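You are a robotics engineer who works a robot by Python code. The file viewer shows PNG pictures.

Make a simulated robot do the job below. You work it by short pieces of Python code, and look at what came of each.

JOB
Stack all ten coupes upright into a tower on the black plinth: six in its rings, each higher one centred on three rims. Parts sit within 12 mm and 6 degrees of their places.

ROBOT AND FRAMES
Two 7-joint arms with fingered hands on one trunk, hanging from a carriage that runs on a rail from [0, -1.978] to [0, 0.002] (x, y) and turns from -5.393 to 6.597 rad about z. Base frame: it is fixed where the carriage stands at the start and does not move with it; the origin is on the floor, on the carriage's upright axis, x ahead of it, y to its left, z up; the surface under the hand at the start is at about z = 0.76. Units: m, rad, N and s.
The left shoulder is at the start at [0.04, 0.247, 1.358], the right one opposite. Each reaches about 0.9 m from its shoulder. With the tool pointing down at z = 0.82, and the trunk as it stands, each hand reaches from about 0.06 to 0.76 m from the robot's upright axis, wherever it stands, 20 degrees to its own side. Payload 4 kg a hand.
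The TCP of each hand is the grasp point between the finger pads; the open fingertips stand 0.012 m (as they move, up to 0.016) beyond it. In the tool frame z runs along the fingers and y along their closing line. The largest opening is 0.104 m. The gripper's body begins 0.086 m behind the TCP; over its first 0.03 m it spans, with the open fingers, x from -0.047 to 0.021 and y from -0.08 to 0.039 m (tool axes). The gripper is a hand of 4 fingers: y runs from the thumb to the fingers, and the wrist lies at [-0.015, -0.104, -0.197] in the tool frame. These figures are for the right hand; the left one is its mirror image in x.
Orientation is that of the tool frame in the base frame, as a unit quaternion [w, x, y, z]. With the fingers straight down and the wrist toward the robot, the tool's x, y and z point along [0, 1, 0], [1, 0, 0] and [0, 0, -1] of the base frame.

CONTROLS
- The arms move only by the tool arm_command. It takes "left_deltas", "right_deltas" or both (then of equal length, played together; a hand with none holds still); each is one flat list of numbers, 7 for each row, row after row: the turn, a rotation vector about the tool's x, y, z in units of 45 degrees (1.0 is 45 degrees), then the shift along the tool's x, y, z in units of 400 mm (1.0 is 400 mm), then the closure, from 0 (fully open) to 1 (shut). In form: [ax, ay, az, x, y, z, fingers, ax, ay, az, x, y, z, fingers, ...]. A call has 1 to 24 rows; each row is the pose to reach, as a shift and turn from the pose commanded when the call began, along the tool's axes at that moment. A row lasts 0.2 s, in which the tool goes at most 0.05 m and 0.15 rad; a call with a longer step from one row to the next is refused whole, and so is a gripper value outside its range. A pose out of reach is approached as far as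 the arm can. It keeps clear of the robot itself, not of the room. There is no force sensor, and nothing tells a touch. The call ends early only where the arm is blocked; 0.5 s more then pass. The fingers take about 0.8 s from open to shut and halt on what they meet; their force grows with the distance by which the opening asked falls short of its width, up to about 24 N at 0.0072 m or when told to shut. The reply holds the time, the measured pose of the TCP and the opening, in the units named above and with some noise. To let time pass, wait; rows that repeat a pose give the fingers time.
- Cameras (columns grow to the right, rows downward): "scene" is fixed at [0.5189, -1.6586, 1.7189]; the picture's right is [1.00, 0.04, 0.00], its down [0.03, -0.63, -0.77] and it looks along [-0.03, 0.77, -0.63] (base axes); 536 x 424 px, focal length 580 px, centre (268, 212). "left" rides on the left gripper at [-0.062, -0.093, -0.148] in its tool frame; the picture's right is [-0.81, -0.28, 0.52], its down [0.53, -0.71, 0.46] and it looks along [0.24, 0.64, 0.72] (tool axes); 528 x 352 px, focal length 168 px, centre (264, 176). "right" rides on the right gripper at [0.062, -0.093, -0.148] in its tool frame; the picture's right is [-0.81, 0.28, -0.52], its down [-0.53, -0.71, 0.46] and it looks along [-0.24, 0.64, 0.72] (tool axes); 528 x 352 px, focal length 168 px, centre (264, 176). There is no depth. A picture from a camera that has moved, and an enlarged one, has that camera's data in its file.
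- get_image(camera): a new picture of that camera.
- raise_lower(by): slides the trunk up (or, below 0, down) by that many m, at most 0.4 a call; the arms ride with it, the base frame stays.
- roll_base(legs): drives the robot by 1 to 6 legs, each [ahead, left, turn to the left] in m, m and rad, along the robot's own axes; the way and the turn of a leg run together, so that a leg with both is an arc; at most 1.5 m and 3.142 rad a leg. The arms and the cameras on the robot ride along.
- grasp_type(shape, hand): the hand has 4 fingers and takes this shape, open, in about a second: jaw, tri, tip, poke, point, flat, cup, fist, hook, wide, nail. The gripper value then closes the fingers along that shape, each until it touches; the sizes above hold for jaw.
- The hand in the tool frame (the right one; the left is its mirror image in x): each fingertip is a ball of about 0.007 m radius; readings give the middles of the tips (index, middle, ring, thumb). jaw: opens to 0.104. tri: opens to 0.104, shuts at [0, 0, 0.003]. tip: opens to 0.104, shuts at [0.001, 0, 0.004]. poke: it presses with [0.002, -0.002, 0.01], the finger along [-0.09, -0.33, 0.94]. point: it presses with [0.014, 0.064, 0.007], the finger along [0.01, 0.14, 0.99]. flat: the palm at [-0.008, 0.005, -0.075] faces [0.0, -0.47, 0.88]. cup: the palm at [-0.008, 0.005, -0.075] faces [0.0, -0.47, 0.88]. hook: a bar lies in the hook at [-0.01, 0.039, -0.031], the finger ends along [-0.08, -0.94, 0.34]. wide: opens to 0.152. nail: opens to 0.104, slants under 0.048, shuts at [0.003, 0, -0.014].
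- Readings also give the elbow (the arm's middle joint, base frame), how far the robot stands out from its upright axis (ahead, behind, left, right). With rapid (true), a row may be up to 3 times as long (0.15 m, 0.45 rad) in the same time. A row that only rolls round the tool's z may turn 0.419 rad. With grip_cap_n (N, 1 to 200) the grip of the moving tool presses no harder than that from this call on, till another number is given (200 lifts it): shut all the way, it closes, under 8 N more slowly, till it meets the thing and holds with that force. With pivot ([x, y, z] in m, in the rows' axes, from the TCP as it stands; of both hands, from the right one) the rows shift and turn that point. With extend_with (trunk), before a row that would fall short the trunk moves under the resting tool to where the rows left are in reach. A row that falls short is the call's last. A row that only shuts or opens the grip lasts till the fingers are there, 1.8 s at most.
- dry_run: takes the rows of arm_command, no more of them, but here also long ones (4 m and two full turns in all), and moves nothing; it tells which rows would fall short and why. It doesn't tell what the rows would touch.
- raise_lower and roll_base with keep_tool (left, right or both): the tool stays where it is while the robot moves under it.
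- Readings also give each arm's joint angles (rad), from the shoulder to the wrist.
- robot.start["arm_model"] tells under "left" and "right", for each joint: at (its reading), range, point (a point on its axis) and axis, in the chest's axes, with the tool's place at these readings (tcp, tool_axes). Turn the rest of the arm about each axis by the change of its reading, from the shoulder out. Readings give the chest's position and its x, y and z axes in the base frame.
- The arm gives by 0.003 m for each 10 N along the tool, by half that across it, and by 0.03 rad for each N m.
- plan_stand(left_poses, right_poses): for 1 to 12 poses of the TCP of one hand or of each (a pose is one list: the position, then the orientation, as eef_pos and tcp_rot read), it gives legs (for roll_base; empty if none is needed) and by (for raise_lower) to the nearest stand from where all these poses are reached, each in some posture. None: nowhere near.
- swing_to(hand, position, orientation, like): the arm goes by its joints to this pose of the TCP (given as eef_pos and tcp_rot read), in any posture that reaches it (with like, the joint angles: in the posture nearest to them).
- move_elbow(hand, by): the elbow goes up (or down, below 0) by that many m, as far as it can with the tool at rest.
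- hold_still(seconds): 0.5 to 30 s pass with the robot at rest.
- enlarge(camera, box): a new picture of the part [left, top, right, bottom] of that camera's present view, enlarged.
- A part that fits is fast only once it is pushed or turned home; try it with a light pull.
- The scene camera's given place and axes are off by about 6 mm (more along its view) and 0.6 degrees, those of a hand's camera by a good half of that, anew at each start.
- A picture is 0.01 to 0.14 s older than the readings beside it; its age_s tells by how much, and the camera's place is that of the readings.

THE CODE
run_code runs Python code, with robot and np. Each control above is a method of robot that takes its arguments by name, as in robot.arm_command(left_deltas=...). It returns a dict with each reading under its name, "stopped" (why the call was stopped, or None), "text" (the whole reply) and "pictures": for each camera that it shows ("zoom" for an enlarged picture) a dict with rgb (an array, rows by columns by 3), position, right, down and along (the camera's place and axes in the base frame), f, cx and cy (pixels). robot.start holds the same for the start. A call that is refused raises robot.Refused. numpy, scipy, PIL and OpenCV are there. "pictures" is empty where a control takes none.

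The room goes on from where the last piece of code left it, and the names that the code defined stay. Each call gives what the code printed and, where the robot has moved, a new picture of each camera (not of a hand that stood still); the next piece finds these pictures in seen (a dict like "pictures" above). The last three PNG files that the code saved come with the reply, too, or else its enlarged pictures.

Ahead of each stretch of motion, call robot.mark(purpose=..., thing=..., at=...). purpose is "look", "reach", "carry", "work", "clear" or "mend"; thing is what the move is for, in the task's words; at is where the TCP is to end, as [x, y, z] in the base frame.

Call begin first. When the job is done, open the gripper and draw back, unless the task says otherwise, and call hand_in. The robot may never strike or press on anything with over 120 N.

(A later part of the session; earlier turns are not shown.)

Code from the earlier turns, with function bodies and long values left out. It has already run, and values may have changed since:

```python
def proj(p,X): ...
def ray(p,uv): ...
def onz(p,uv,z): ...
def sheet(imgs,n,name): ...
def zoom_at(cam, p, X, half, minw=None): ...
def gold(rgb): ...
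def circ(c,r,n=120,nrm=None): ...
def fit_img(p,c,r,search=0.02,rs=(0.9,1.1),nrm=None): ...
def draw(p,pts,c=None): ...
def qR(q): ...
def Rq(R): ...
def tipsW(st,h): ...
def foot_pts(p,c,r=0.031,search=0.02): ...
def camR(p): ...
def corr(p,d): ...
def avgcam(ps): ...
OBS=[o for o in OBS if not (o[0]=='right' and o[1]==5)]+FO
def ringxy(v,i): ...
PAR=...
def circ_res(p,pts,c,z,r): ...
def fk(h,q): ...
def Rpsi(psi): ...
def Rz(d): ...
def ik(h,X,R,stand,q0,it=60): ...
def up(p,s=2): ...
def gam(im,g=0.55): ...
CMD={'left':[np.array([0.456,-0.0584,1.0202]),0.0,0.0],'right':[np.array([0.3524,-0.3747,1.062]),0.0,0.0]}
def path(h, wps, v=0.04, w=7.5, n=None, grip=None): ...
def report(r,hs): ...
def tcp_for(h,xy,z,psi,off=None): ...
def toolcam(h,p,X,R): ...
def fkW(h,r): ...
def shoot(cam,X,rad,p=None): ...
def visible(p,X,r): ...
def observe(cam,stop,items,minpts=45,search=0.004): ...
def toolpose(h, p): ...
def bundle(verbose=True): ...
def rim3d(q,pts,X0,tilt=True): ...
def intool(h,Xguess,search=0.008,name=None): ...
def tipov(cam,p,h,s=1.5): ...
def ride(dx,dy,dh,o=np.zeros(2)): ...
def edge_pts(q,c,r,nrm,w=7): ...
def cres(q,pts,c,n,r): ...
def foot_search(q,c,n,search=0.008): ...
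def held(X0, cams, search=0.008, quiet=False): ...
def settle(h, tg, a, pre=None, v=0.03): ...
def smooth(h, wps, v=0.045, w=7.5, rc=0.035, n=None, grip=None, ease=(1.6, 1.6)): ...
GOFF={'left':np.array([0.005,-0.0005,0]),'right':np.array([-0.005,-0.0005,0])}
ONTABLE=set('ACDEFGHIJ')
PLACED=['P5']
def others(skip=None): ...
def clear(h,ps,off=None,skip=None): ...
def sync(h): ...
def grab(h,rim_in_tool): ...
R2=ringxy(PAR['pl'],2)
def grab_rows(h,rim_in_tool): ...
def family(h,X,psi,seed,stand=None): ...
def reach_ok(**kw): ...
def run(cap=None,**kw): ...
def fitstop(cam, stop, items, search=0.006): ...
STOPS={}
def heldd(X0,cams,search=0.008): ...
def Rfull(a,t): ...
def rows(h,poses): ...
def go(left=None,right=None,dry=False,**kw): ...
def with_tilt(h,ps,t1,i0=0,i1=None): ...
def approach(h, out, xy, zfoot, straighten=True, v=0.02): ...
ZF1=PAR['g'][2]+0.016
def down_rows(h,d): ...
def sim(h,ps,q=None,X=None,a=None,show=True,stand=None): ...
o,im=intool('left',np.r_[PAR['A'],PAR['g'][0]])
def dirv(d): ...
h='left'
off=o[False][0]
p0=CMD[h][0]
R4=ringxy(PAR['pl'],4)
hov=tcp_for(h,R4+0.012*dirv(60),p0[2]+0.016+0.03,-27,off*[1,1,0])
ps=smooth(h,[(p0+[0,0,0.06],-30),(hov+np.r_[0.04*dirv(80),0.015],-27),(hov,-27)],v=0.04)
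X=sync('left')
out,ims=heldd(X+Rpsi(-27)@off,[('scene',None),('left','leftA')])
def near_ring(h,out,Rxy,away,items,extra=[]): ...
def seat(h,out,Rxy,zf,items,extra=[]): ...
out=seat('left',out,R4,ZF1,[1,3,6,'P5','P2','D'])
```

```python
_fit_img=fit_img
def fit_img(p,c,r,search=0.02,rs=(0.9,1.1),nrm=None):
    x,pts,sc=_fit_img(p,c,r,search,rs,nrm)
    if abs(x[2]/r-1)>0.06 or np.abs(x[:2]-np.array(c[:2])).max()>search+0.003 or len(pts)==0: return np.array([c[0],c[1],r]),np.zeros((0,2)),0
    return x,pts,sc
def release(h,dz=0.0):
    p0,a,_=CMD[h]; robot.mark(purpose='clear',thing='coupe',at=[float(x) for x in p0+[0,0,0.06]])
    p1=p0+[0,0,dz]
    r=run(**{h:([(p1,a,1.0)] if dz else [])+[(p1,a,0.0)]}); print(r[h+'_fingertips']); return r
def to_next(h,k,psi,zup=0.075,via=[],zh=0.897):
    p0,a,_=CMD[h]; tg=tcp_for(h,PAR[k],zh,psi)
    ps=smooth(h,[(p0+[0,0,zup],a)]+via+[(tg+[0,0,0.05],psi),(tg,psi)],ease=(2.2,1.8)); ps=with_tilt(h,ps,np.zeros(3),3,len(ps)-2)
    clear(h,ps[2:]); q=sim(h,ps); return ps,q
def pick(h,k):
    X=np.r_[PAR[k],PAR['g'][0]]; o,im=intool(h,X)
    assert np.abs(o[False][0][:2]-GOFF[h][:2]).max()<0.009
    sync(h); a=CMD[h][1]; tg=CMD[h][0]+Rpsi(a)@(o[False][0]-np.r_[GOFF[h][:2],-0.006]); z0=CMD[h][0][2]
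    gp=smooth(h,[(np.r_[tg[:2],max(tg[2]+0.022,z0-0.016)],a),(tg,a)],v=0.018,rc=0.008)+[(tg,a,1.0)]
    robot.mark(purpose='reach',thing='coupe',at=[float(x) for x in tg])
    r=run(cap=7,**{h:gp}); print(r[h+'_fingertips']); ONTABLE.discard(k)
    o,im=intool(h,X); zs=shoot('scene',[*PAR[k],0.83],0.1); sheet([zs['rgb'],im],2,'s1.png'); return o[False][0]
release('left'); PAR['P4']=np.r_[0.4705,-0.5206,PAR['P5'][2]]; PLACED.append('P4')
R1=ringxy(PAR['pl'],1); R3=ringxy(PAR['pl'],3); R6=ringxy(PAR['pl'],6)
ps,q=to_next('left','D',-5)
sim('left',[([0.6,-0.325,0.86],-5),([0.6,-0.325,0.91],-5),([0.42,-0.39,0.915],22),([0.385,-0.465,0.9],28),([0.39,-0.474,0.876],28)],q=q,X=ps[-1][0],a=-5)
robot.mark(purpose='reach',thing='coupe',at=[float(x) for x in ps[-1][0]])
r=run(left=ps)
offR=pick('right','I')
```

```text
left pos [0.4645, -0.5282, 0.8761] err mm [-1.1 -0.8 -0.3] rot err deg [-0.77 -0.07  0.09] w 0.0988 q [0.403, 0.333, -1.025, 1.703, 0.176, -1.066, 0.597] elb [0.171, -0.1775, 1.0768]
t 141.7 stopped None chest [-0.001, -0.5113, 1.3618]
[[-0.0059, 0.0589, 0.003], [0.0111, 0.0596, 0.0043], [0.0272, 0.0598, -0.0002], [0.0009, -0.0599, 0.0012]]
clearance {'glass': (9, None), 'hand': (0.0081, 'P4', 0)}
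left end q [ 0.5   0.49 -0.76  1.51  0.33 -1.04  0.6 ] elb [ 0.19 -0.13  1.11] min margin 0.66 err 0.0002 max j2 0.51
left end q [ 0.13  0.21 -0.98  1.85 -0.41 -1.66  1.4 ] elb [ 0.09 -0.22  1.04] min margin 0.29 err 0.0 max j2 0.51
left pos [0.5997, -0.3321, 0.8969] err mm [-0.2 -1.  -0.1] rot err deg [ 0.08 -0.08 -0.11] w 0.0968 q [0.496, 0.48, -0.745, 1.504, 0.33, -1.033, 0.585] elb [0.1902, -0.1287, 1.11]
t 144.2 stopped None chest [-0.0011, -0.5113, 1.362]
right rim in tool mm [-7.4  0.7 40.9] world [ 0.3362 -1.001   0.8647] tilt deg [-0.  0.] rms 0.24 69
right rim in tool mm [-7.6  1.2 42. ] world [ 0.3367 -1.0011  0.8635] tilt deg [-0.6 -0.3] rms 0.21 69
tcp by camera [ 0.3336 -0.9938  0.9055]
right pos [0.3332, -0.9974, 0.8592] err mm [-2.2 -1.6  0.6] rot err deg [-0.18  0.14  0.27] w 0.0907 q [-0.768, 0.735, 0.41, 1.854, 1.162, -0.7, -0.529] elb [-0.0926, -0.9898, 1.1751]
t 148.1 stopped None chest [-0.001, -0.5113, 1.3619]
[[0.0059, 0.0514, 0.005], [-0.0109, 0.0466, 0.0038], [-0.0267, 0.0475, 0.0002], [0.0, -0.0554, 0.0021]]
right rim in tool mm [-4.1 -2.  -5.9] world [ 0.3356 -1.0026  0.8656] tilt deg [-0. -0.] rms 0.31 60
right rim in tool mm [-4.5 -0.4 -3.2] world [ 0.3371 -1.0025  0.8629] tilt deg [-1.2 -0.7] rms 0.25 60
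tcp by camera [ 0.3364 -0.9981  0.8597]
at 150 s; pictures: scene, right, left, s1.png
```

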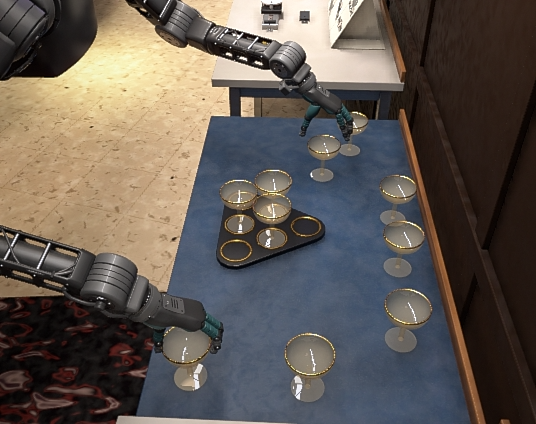

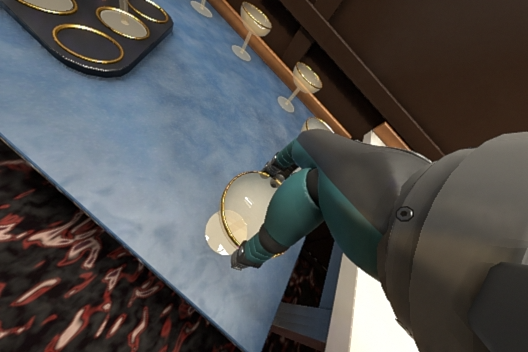

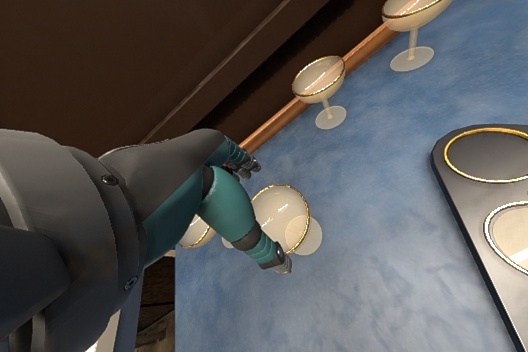

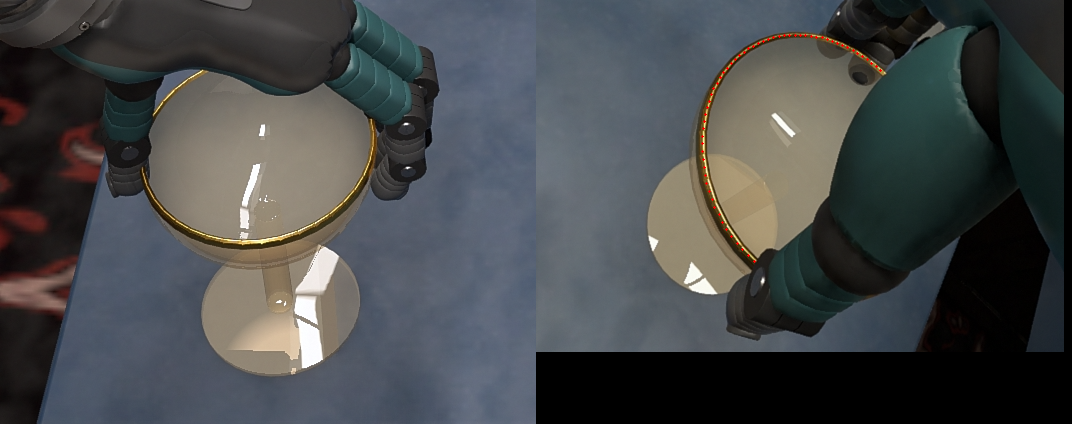

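```python
h='right'; p0=CMD[h][0]
robot.mark(purpose='carry',thing='coupe',at=[float(x) for x in tcp_for(h,R3,0.876,-30,offR*[1,1,0])])
r=run(right=smooth(h,[(p0+[0,0,0.045],15)],v=0.025)); print(r['right_fingertips'])
o,im=intool(h,np.r_[PAR['I'],PAR['g'][0]+0.045]); offR=o[False][0]
assert -0.012<offR[2]<-0.002
hov=tcp_for(h,R3+0.012*dirv(240),p0[2]+0.016+0.03,-30,offR*[1,1,0])
ps=smooth(h,[(hov+np.r_[0.05*dirv(255),0.012],-27),(hov,-30)],v=0.04)
clear(h,ps,offR); sim(h,ps)
r=run(right=ps)
fitstop(h,'rightA',[1,6,'P5','P2','P4','H','G','F'])
X=sync(h)
out,ims=heldd(X+Rpsi(-30)@offR,[('scene',None),(h,'rightA')])
print(R3); sheet(ims,2,'s1.png')
```

```text
right pos [0.3346, -0.9954, 0.9041] err mm [-0.8  0.4  0.5] rot err deg [-0.27  0.21  0.27] w 0.0893 q [-0.836, 0.745, 0.522, 1.969, 1.162, -0.777, -0.457] elb [-0.1018, -0.9927, 1.1916]
t 152.3 stopped None chest [-0.001, -0.5113, 1.3619]
[[0.0053, 0.0506, 0.0057], [-0.0109, 0.0466, 0.0038], [-0.0271, 0.0457, 0.0003], [-0.0016, -0.0516, 0.0031]]
right rim in tool mm [-4.5 -2.4 -4.2] world [ 0.3338 -1.002   0.9081] tilt deg [0. 0.] rms 0.66 61
right rim in tool mm [-4.2 -3.6 -6.6] world [ 0.3326 -1.002   0.9105] tilt deg [1.  1.2] rms 0.35 61
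tcp by camera [ 0.335  -0.997   0.9038]
clearance {'glass': (0.0197, 'P5', 9), 'hand': (0.0354, 'P5', 9)}
right end q [-0.39 -0.14 -0.3   2.15 -0.67 -1.3   0.73] elb [-0.05 -0.71  1.05] min margin 0.2 err 0.0 max j2 0.73
right pos [0.3869, -0.6709, 0.9041] err mm [-1.1  0.8 -0.5] rot err deg [ 0.27 -0.24  0.26] w 0.0885 q [-0.257, 0.206, -0.475, 2.149, -0.494, -1.487, 1.019] elb [-0.0088, -0.8116, 1.0422]
t 157.2 stopped None chest [-0.0003, -0.5109, 1.3595]
right 1 d mm [0.9 2.1] r 0.0357 47 0.55
right 6 d mm [1.9 1.6] r 0.0357 7 0.38
right P5 d mm [1.3 1. ] r 0.0444 116 0.84
right P2 d mm [0.5 1.7] r 0.0439 75 0.7
right P4 d mm [1.4 1.1] r 0.0444 110 0.83
right H d mm [0. 0.] r 0.0441 0 0
right G d mm [ 3.2 -0.9] r 0.0446 91 0.72
right F d mm [3.9 0.4] r 0.0446 86 0.8
rightA [ 0.0008  0.0006  0.0009 -0.0016 -0.     -0.0014]
all rim [ 0.3829 -0.6749  0.9103] foot [ 0.3791 -0.6765  0.8079] tilt [2.1 0.9] med 0.85 [(53, 105), (51, 89)]
scene rim [ 0.3835 -0.6789  0.9137] foot [ 0.3797 -0.6802  0.8113] tilt [2.1 0.7] med 0.4 [(53, 105)]
right rim [ 0.3843 -0.6757  0.9075] foot [ 0.3798 -0.6776  0.8052] tilt [2.5 1. ] med 0.39 [(51, 89)]
[ 0.38961724 -0.66399436]
at 167 s; pictures: scene, right, s1.png
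```

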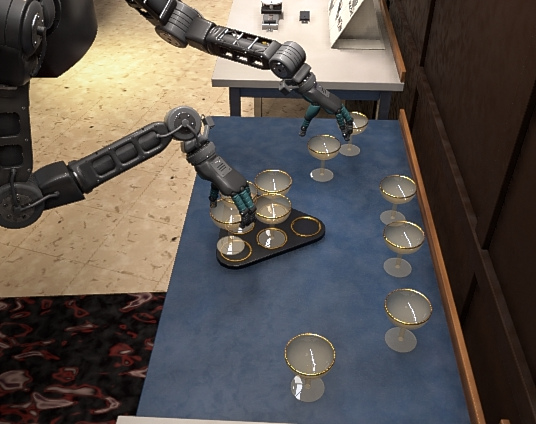

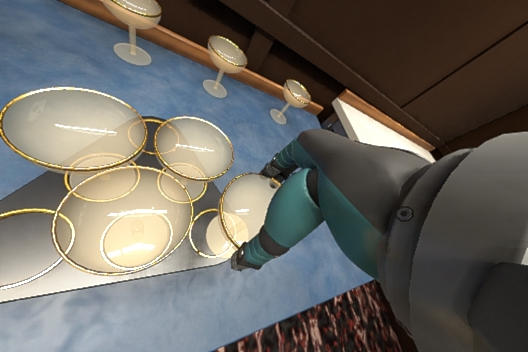

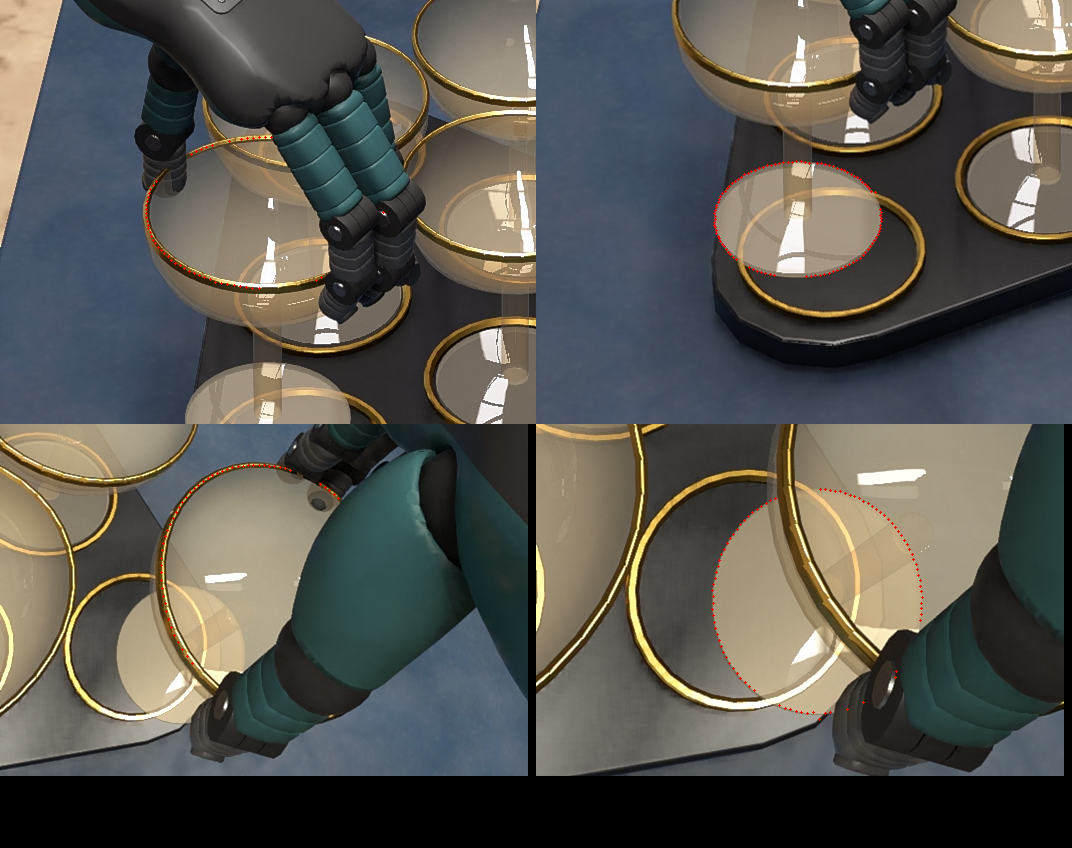

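```python
IT=[1,'P5','P2','P4','G','F']
out=near_ring('right',out,R3,240,IT)
d=np.r_[R3,ZF1]-out['all'][1]; tl=np.degrees(np.arccos(out['all'][2][2]))
if np.abs(d[:2]).max()<0.0045 and tl<1.3:
    out=seat('right',out,R3,ZF1,IT)
```

```text
right pos [0.3927, -0.6621, 0.8838] err mm [-2.6  0.6 -1.1] rot err deg [ 1.03 -1.79  0.  ] w 0.0884 q [-0.244, 0.218, -0.508, 2.079, -0.511, -1.422, 1.103] elb [-0.0061, -0.8151, 1.0398]
t 170.0 stopped None chest [-0.0003, -0.5108, 1.3594]
right 1 d mm [-0.   2.6] r 0.0354 61 0.55
right P5 d mm [0.7 2.2] r 0.0445 101 0.86
right P2 d mm [-0.2  2.9] r 0.0438 80 0.68
right P4 d mm [0.8 2.2] r 0.0444 104 0.85
right G d mm [2.6 0.8] r 0.0447 89 0.73
right F d mm [3.  1.9] r 0.0446 84 0.8
rightA [ 0.0016  0.0002  0.0018 -0.0016  0.0004 -0.0001]
all rim [ 0.3894 -0.6662  0.8889] foot [ 0.3869 -0.6684  0.7865] tilt [1.4 1.2] med 1.76 [(52, 85), (52, 78)]
scene rim [ 0.3912 -0.6723  0.8938] foot [ 0.391  -0.671   0.7914] tilt [ 0.1 -0.7] med 0.35 [(52, 85)]
right rim [ 0.39   -0.6664  0.8876] foot [ 0.3865 -0.6692  0.7852] tilt [1.9 1.6] med 0.59 [(52, 78)]
to go mm [ 2.8  4.4 -8.5]
at 178 s; pictures: scene, right, s1.png
```

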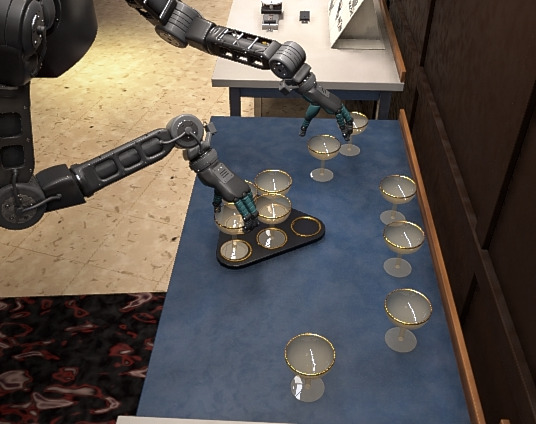

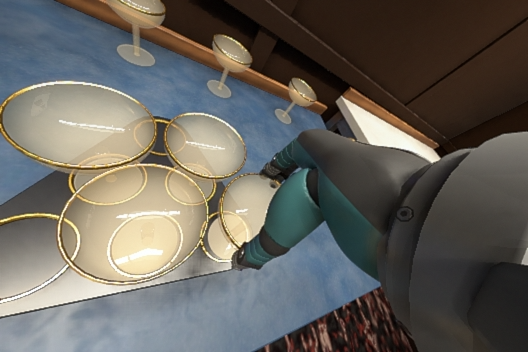

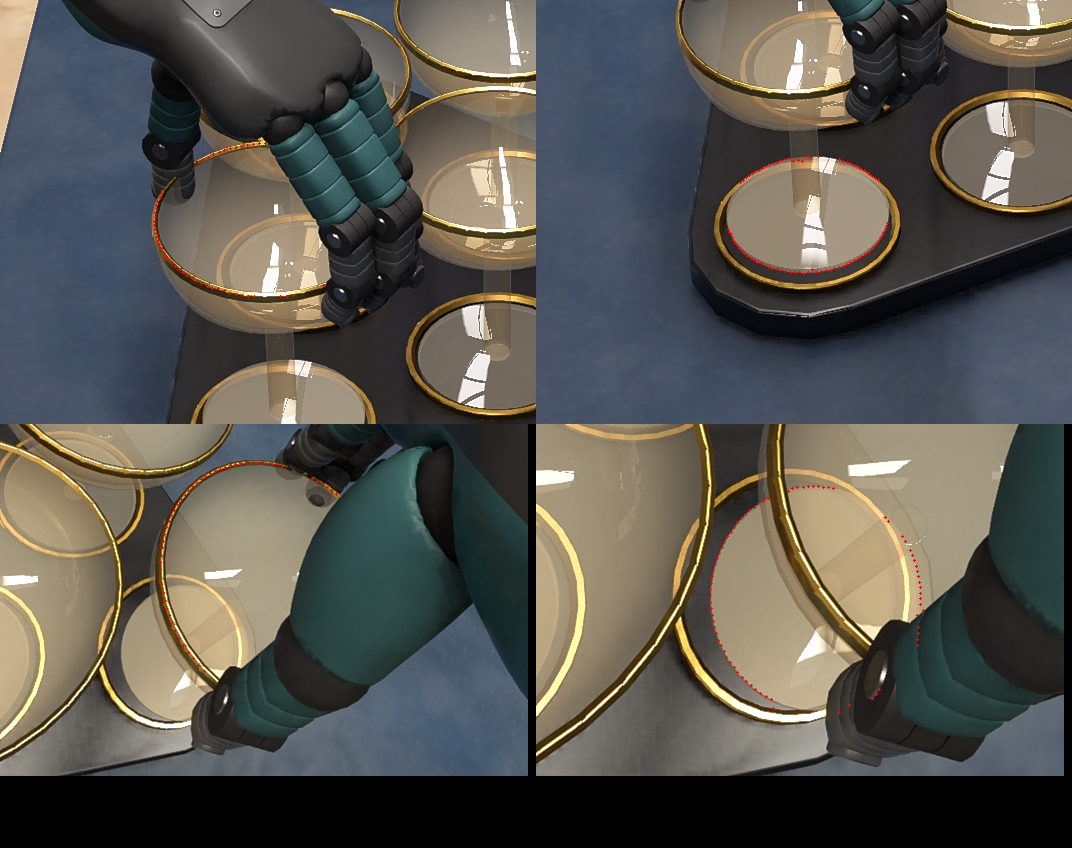

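```python
allims=[]
for i in range(3):
    out,ims=heldd(np.r_[R3+[0,-0.002],ZF1+0.009+0.1026],[('scene',None),('right','rightA')],search=0.006); allims+=[ims[1],ims[3]]
sheet(allims,2,'s1.png')
```

```text
all rim [ 0.3898 -0.6663  0.8887] foot [ 0.3892 -0.6664  0.7862] tilt [0.3 0.1] med 0.46 [(55, 62), (57, 48)]
scene rim [ 0.3906 -0.67    0.8918] foot [ 0.3897 -0.6698  0.7893] tilt [ 0.5 -0.1] med 0.43 [(55, 62)]
right rim [ 0.3897 -0.6662  0.8887] foot [ 0.3893 -0.6665  0.7862] tilt [0.2 0.2] med 0.34 [(57, 48)]
all rim [ 0.3885 -0.6656  0.8883] foot [ 0.3836 -0.6712  0.7861] tilt [2.7 3.2] med 0.79 [(48, 80), (68, 64)]
scene rim [ 0.3894 -0.6681  0.89  ] foot [ 0.3842 -0.6725  0.7877] tilt [2.9 2.5] med 0.48 [(48, 80)]
right rim [ 0.3885 -0.6655  0.8881] foot [ 0.3832 -0.6714  0.786 ] tilt [3.  3.3] med 0.37 [(68, 64)]
all rim [ 0.3888 -0.6661  0.8881] foot [ 0.3835 -0.6707  0.7859] tilt [3.  2.6] med 0.61 [(0, 83), (52, 73)]
scene rim [ 0.3869 -0.6554  0.8747] foot [ 0.3816 -0.6563  0.7723] tilt [3.  0.5] med 0.22 [(0, 83)]
right rim [ 0.3894 -0.6665  0.8867] foot [ 0.3839 -0.6712  0.7845] tilt [3.1 2.6] med 0.55 [(52, 73)]
at 191 s; pictures: s1.png
```

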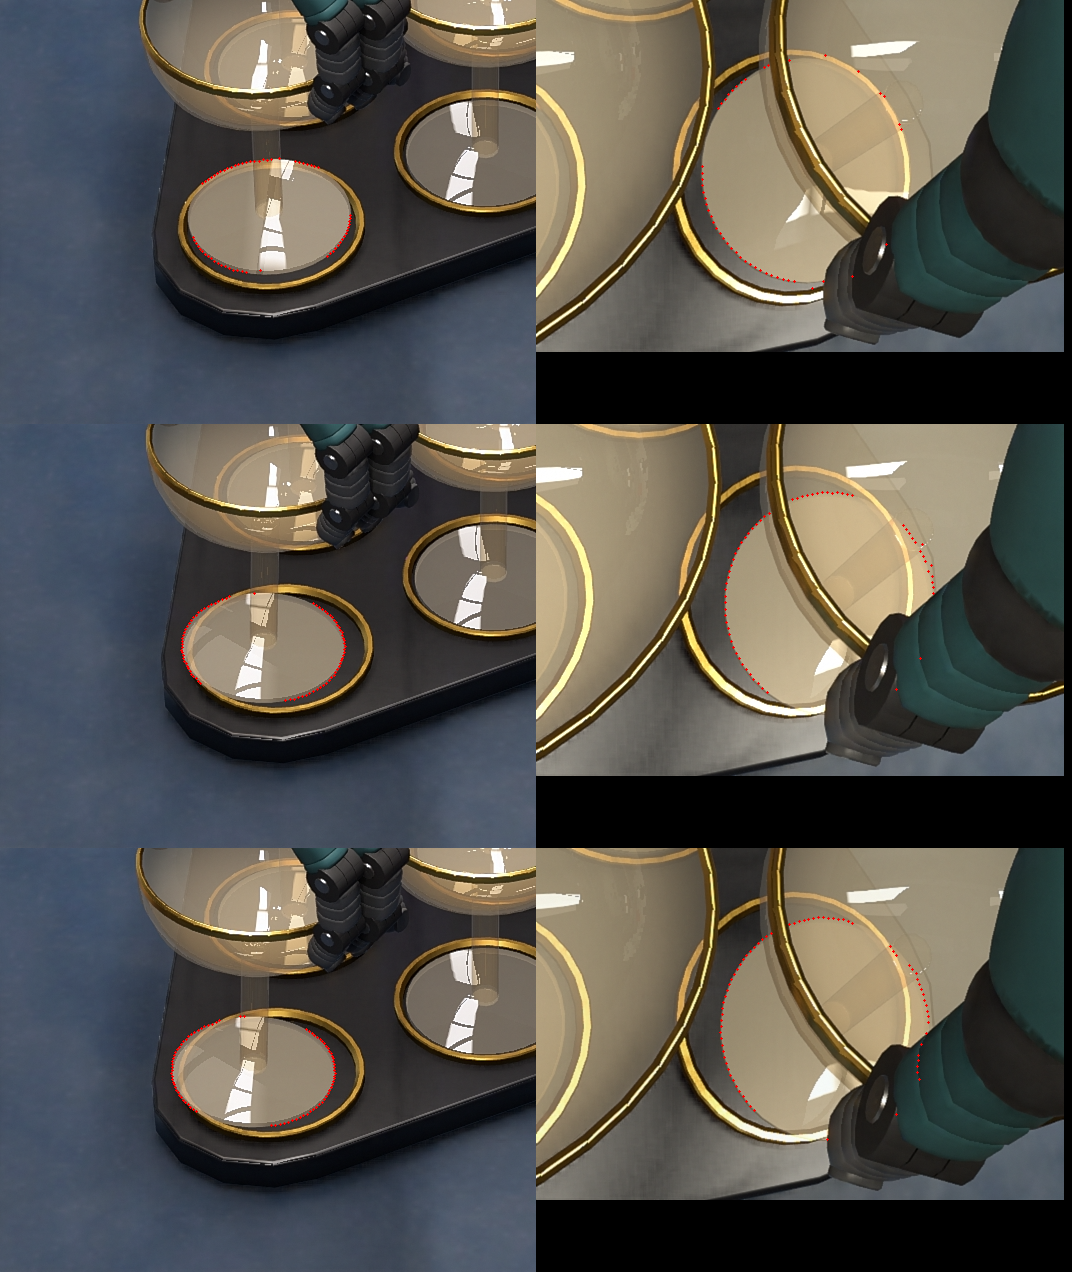

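```python
import time
p0=robot.get_image(camera='right')['pictures']['right']
uv=proj(corr(p0,PAR['right']),circ(np.r_[R3,0.86],0.07,24)); print(uv.min(0),uv.max(0))
ser=[];t0=time.time()
for i in range(16):
    ser.append((time.time()-t0,robot.enlarge(camera='right',box=[170,150,335,260+0])['pictures']['zoom']))
d=PAR['right']+STOPS['rightA']
for t,p in ser:
    q=corr(p,d); F=foot_search(q,np.r_[R3+[-0.002,-0.004],0.786],np.array([0,0,1.])); print(round(t,2),((F[:2]-R3)*1000).round(1))
sheet([s[1]['rgb'] for s in ser[::2]],4,'s1.png')
```

```text
[184.94790022 167.35582535] [298.36215662 292.20154395]
0.0 [-6.5 -6.4]
1.68 [-7.2 -7.8]
3.46 [-7.2 -7.8]
5.27 [-7.2 -7.8]
6.89 [-7.2 -7.8]
8.49 [-7.2 -7.8]
10.07 [-7.2 -7.8]
11.71 [-7.2 -7.8]
13.17 [-7.2 -7.8]
14.6 [-5.8 -7.8]
16.57 [-5.8 -7.8]
18.53 [-6.5 -8.5]
20.25 [-6.5 -8.5]
21.67 [-7.2 -7.1]
23.16 [-7.2 -7.1]
24.6 [-7.2 -7.1]
at 200 s; pictures: none, as the robot has not moved
```

```python
z1=shoot('scene',np.r_[R3,0.87],0.07); z2=robot.enlarge(camera='right',box=[235,145,323,204])['pictures']['zoom']; z3=robot.enlarge(camera='right',box=[205,215,293,274])['pictures']['zoom']
out,ims=heldd(np.r_[R3+[-0.001,-0.002],0.888],[('scene',None),('right','rightA')],search=0.005)
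sheet([gam(up(z,1.5),0.7) for z in (z1,z2,z3)]+[ims[3]],2,'s1.png')
```

```text
all rim [ 0.3892 -0.6653  0.8882] foot [ 0.3832 -0.6712  0.786 ] tilt [3.3 3.3] med 1.16 [(51, 82), (69, 64)]
scene rim [ 0.3899 -0.6708  0.8923] foot [ 0.383  -0.6762  0.7902] tilt [3.9 3. ] med 0.6 [(51, 82)]
right rim [ 0.3892 -0.6652  0.8883] foot [ 0.3838 -0.6712  0.7861] tilt [3.1 3.4] med 0.42 [(69, 64)]
at 206 s; pictures: s1.png
```

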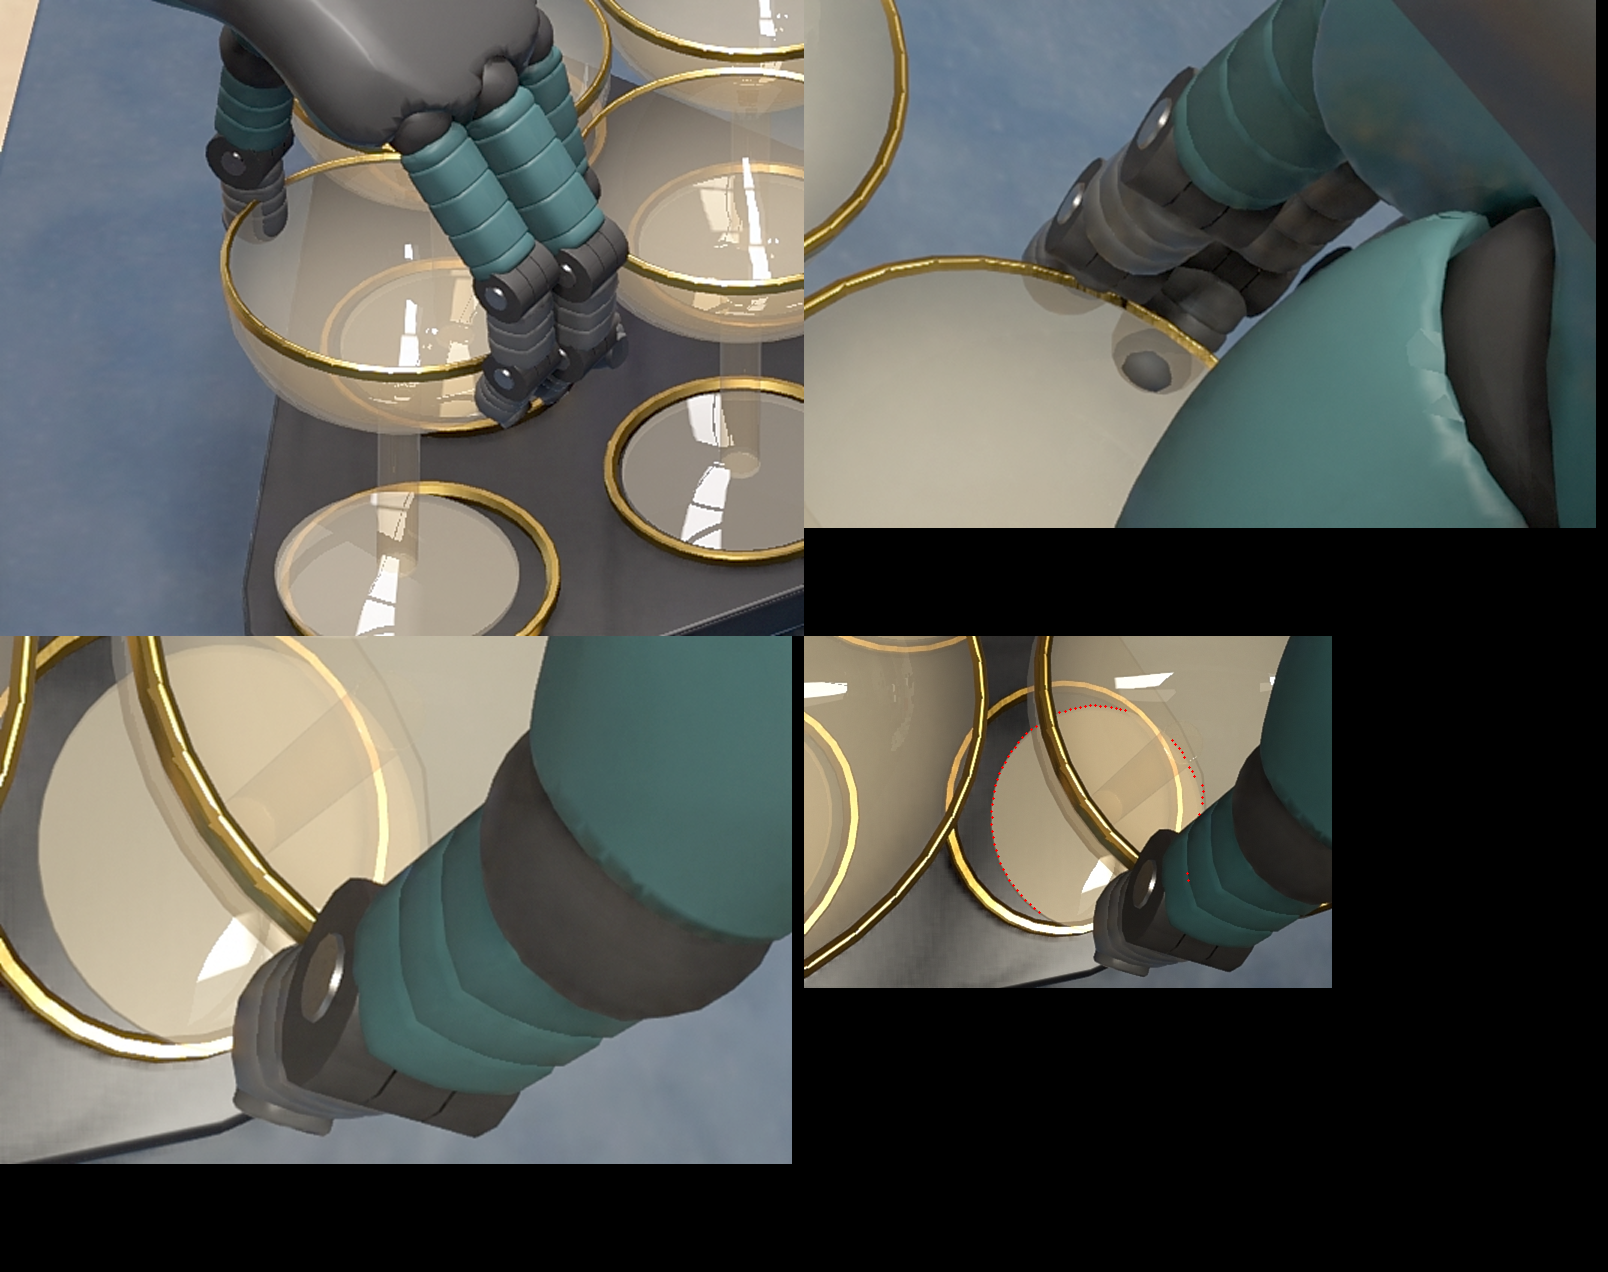

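```python
h='right'; sync(h)
robot.mark(purpose='carry',thing='coupe',at=[float(x) for x in CMD[h][0]-[0,0,0.008]])
ps=approach(h,out['all'],R3+0.0005*dirv(240),ZF1+0.007); 
ps=with_tilt(h,smooth(h,[(ps[-1][0],ps[-1][1])],n=4),ps[-1][3]); print(ps[-1],CMD[h])
r=run(right=ps); print(r['right_fingertips'])
fitstop(h,'rightA',['P5','P2','P4']); sync(h)
out,ims=heldd(np.r_[R3,ZF1+0.007+0.1026],[('scene',None),(h,'rightA')],search=0.004)
d=np.r_[R3,ZF1]-out['all'][1]; tl=np.degrees(np.arccos(out['all'][2][2])); print(d*1000,tl); sheet(ims,2,'s1.png')
if np.abs(d[:2]).max()<0.0035 and tl<1.8:
    out=seat('right',out,R3,ZF1,['P5','P2','P4'])
```

```text
(array([ 0.39523347, -0.6610901 ,  0.88407193]), np.float64(-30.0), 1.0, array([ 0.07350359, -0.09484007,  0.        ])) [array([ 0.39482116, -0.66220222,  0.88423628]), np.float64(-30.0), 1.0]
right pos [0.3924, -0.6615, 0.8828] err mm [-2.8 -0.4 -1.3] rot err deg [ 4.37 -5.28 -0.04] w 0.0868 q [-0.295, 0.244, -0.49, 2.105, -0.504, -1.326, 1.159] elb [-0.0216, -0.8277, 1.0491]
t 210.4 stopped None chest [-0.0003, -0.5108, 1.3594]
[[0.0059, 0.048, 0.0069], [-0.0095, 0.0448, 0.0041], [-0.0276, 0.0441, 0.0004], [-0.0003, -0.0521, 0.0031]]
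right P5 d mm [0.  1.6] r 0.0443 93 0.88
right P2 d mm [-0.8  2.4] r 0.044 86 0.76
right P4 d mm [0.3 1.4] r 0.0443 117 0.86
rightA [ 0.0015 -0.0001  0.0009  0.0002 -0.0007 -0.0018]
all rim [ 0.3885 -0.6654  0.8878] foot [ 0.3891 -0.6667  0.7853] tilt [-0.4  0.7] med 0.54 [(45, 43), (56, 75)]
scene rim [ 0.3897 -0.6712  0.8926] foot [ 0.3893 -0.6717  0.7901] tilt [0.2 0.3] med 0.36 [(45, 43)]
right rim [ 0.3882 -0.6653  0.8881] foot [ 0.3892 -0.6667  0.7857] tilt [-0.6  0.8] med 0.27 [(56, 75)]
[ 0.485471    2.73206229 -7.32540034] 0.8306187411862853
right pos [0.3947, -0.6597, 0.8755] err mm [ 0.2 -0.4 -0.3] rot err deg [ 4.37 -5.28 -0.04] w 0.0877 q [-0.291, 0.237, -0.494, 2.08, -0.51, -1.311, 1.169] elb [-0.0205, -0.8222, 1.049]
t 219.6 stopped None chest [-0.0003, -0.5109, 1.3594]
right P5 d mm [1.  0.8] r 0.0445 94 0.88
right P2 d mm [-0.5  1.9] r 0.0443 82 0.73
right P4 d mm [1.1 1.3] r 0.0445 115 0.85
rightA [ 0.0007  0.0005  0.0011  0.     -0.0005 -0.0017]
all rim [ 0.3899 -0.663   0.8808] foot [ 0.3896 -0.6629  0.7783] tilt [ 0.2 -0. ] med 0.36 [(49, 3), (50, 47)]
scene rim [ 0.3908 -0.6673  0.8846] foot [ 0.3912 -0.6669  0.7822] tilt [-0.3 -0.2] med 0.29 [(49, 3)]
right rim [ 0.389  -0.6626  0.8822] foot [ 0.389  -0.6624  0.7797] tilt [-0.  -0.1] med 0.16 [(50, 47)]
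rim off mm [-0.3 -1.  -0.2]
at 226 s; pictures: scene, right, s1.png
```

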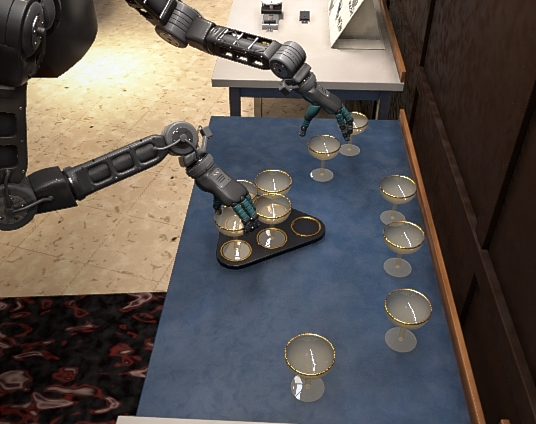

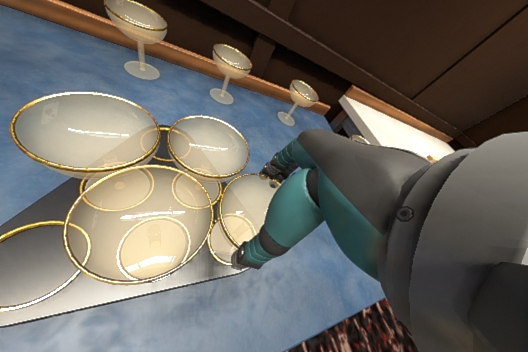

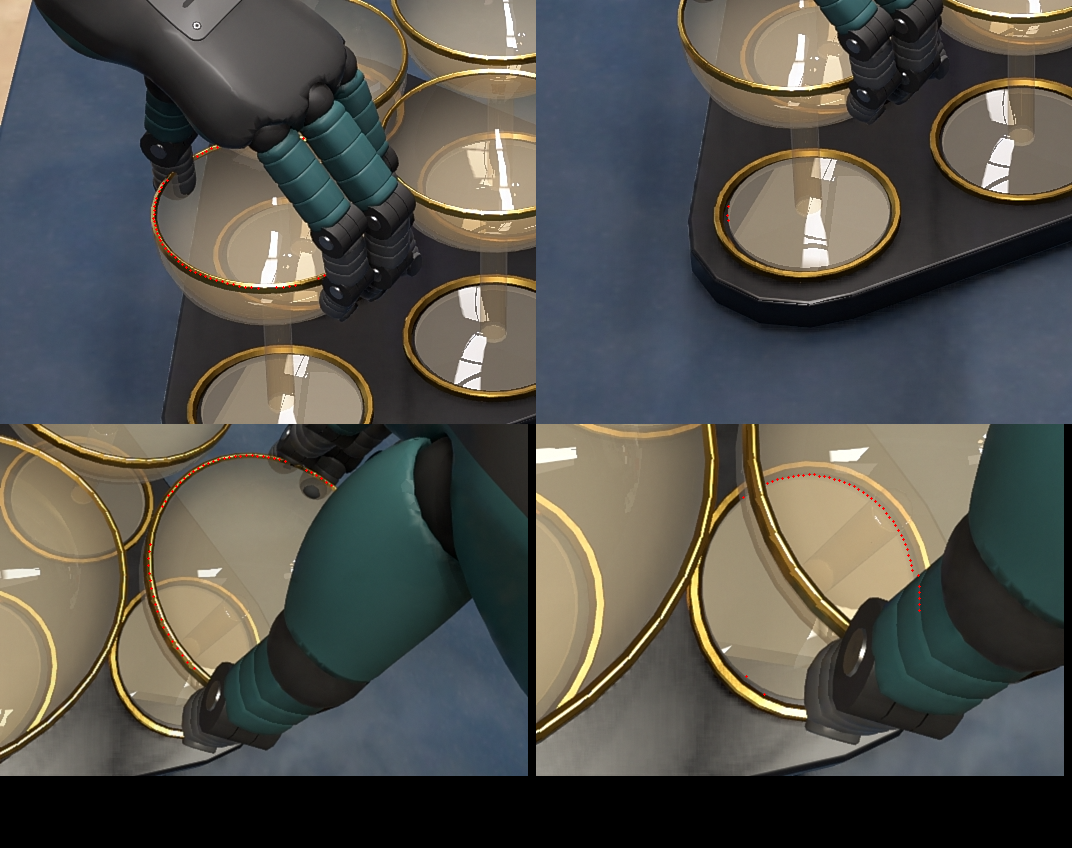

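```python
release('right'); PAR['P3']=np.r_[0.3897,-0.663,PAR['P5'][2]]; PLACED.append('P3')
U3=(R2+R3+ringxy(PAR['pl'],5))/3; U1=(R1+R2+R4)/3; U6=(R4+R6+ringxy(PAR['pl'],5))/3; UT=PAR['pl'][:2].copy()
ps,q=to_next('right','H',15)
sim('right',[([0.559,-1.016,0.86],15),([0.559,-1.016,0.95],15),([0.47,-0.8,1.03],25),([*U3,1.03],35),([*U3,0.98],35)],q=q,X=ps[-1][0],a=15)
robot.mark(purpose='reach',thing='coupe',at=[float(x) for x in ps[-1][0]])
r=run(right=ps)
def pick(h,k,cap=10,depth=0.008):
    X=np.r_[PAR[k],PAR['g'][0]]; o,im=intool(h,X)
    assert np.abs(o[False][0][:2]-GOFF[h][:2]).max()<0.009
    sync(h); a=CMD[h][1]; tg=CMD[h][0]+Rpsi(a)@(o[False][0]-np.r_[GOFF[h][:2],-depth]); z0=CMD[h][0][2]
    gp=smooth(h,[(np.r_[tg[:2],max(tg[2]+0.022,z0-0.016)],a),(tg,a)],v=0.018,rc=0.008,ease=(1.6,2.4))+[(tg,a,1.0)]
    robot.mark(purpose='reach',thing='coupe',at=[float(x) for x in tg])
    r=run(cap=cap,**{h:gp}); print(r[h+'_fingertips']); ONTABLE.discard(k)
    o,im=intool(h,X); zs=shoot('scene',[*PAR[k],0.83],0.1); sheet([zs['rgb'],im],2,'s1.png'); return o[False][0]
offL=pick('left','D')
```

```text
right pos [0.3945, -0.6596, 0.8751] err mm [-0.9  1.  -1.6] rot err deg [ 4.37 -5.28 -0.04] w 0.096 q [-0.291, 0.239, -0.494, 2.079, -0.511, -1.309, 1.169] elb [-0.0219, -0.8211, 1.0496]
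t 228.2 stopped None chest [-0.0003, -0.5109, 1.3594]
[[0.0061, 0.0581, 0.0024], [-0.0108, 0.0589, 0.0039], [-0.0278, 0.0608, 0.0004], [-0.0002, -0.0596, 0.001]]
clearance {'glass': (9, None), 'hand': (0.0031, 'P3', 0)}
right end q [ 0.16  0.78 -0.05  1.31  1.07 -0.92 -0.5 ] elb [ 0.12 -0.99  1.14] min margin 0.28 err 0.0 max j2 0.84
right end q [ 0.08  0.6  -0.54  2.23  0.45 -1.27  0.21] elb [ 0.1  -0.93  1.09] min margin 0.21 err 0.0002 max j2 0.87
right pos [0.555, -1.008, 0.895] err mm [-2.5  2.9 -2. ] rot err deg [0.07 0.09 0.11] w 0.0983 q [0.169, 0.873, -0.178, 1.312, 1.161, -0.841, -0.445] elb [0.1128, -1.0026, 1.1571]
t 231.8 stopped None chest [-0.0002, -0.5109, 1.3608]
left rim in tool mm [ 4.8 -1.1 32.8] world [ 0.5998 -0.3241  0.8647] tilt deg [-0.  0.] rms 0.28 70
left rim in tool mm [ 4.9 -0.7 33.8] world [ 0.6003 -0.324   0.8637] tilt deg [-0.5  0.2] rms 0.26 70
tcp by camera [ 0.6004 -0.3291  0.8975]
left pos [0.5977, -0.3325, 0.8568] err mm [-2.1 -3.3  0.1] rot err deg [-0.01 -0.16 -0.11] w 0.0829 q [0.478, 0.454, -0.777, 1.41, 0.297, -0.937, 0.6] elb [0.1898, -0.1354, 1.1025]
t 236.3 stopped None chest [-0.0001, -0.511, 1.3604]
[[-0.0054, 0.0491, 0.0046], [0.0115, 0.0504, 0.0039], [0.0281, 0.0462, -0.0001], [0.0001, -0.0456, 0.0028]]
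left rim in tool mm [ 6.5  0.7 -9.5] world [ 0.5999 -0.325   0.8663] tilt deg [-0.  0.] rms 0.39 55
left rim in tool mm [ 6.9  2.2 -6.9] world [ 0.6015 -0.3248  0.8637] tilt deg [-1.1  0.9] rms 0.32 55
tcp by camera [ 0.5987 -0.3314  0.8568]
at 236 s; pictures: scene, right, left, s1.png
```

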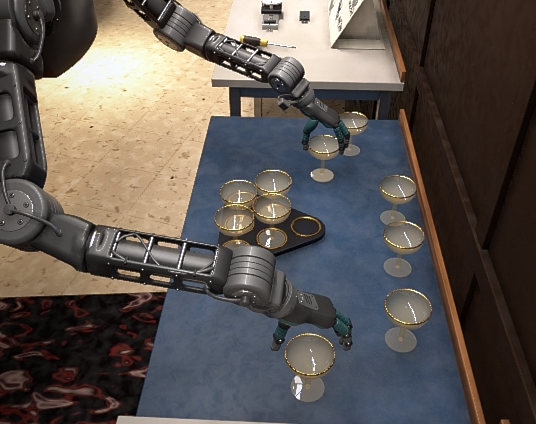

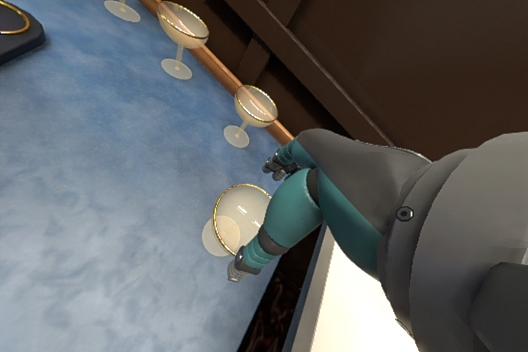

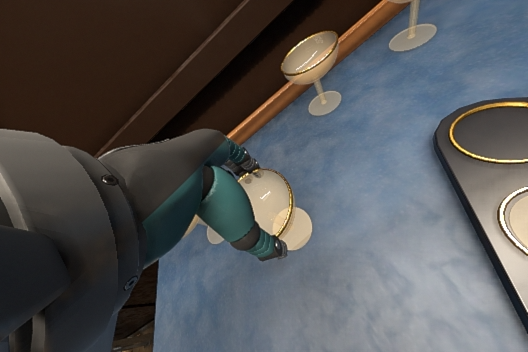

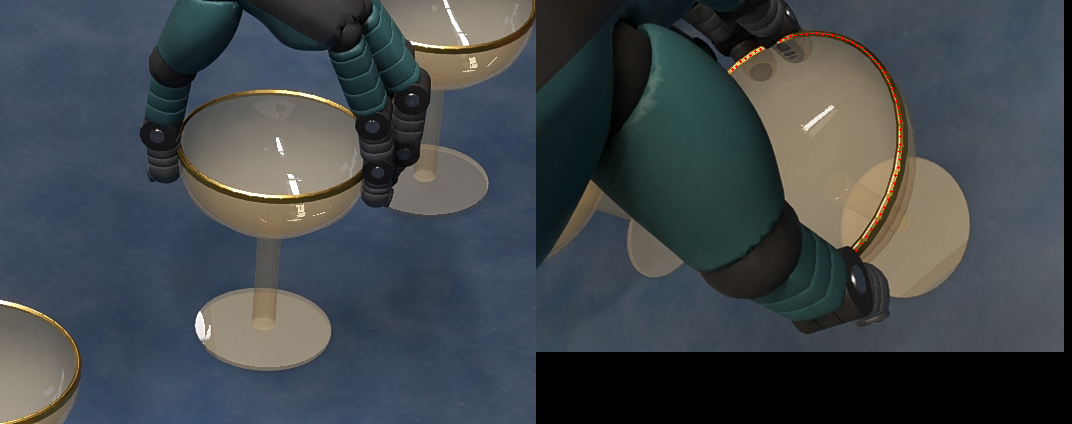

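```python
observe('scene',None,['P3','P2','P4','P5']); del OBS[-4:]
h='left'; p0=CMD[h][0]
hov=tcp_for(h,R1+0.012*dirv(120),p0[2]+0.016+0.03,30,offL*[1,1,0])
ps=smooth(h,[(p0+[0,0,0.06],-5),(hov+np.r_[0.06*dirv(75),0.012],26),(hov,30)],v=0.04)
clear(h,ps,offL); sim(h,ps)
robot.mark(purpose='carry',thing='coupe',at=[float(x) for x in tcp_for(h,R1,0.873,30,offL*[1,1,0])])
r=run(left=ps)
IT=[6,'P5','P2','P4','P3','E','F','C']
fitstop(h,'leftA',IT)
X=sync(h)
out,ims=heldd(X+Rpsi(30)@offL,[('scene',None),(h,'leftA')])
print(R1); sheet(ims,2,'s1.png')
```

```text
scene P3 d mm [-0.3  0.7] r 0.044 103 0.76
scene P2 d mm [-0.1  0.2] r 0.0441 111 0.73
scene P4 d mm [ 0.1 -0.2] r 0.0441 114 0.69
scene P5 d mm [-0.   0.3] r 0.0441 107 0.74
clearance {'glass': (0.02, 'P4', 9), 'hand': (0.0317, 'P4', 9)}
left end q [ 0.14  0.21 -0.97  1.92 -0.42 -1.74  1.39] elb [ 0.1  -0.22  1.04] min margin 0.26 err 0.0002 max j2 0.5
left pos [0.3859, -0.4732, 0.9011] err mm [-0.5 -3.8 -1.6] rot err deg [0.  0.  0.1] w 0.0828 q [0.133, 0.192, -0.965, 1.904, -0.431, -1.735, 1.382] elb [0.0941, -0.2237, 1.0408]
t 238.9 stopped None chest [-0.0001, -0.511, 1.3604]
left 6 d mm [1.6 1.3] r 0.0355 12 0.44
left P5 d mm [1.2 1.3] r 0.0441 114 0.83
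left P2 d mm [0.8 2.2] r 0.0438 93 0.73
left P4 d mm [1.5 1. ] r 0.0441 104 0.84
P3 not in view
left E d mm [1. 1.] r 0.0441 82 0.78
F not in view
left C d mm [1.1 0.6] r 0.0443 107 0.59
leftA [ 0.001   0.0008 -0.0018 -0.001  -0.0012 -0.0001]
all rim [ 0.3843 -0.4659  0.9086] foot [ 0.3829 -0.4632  0.8061] tilt [ 0.8 -1.5] med 0.71 [(77, 112), (44, 82)]
scene rim [ 0.3843 -0.4698  0.9113] foot [ 0.3834 -0.4671  0.8089] tilt [ 0.5 -1.5] med 0.52 [(77, 112)]
left rim [ 0.385  -0.4655  0.908 ] foot [ 0.3831 -0.463   0.8055] tilt [ 1.1 -1.4] med 0.44 [(44, 82)]
[ 0.38970993 -0.47387005]
at 239 s; pictures: scene, left, s1.png
```

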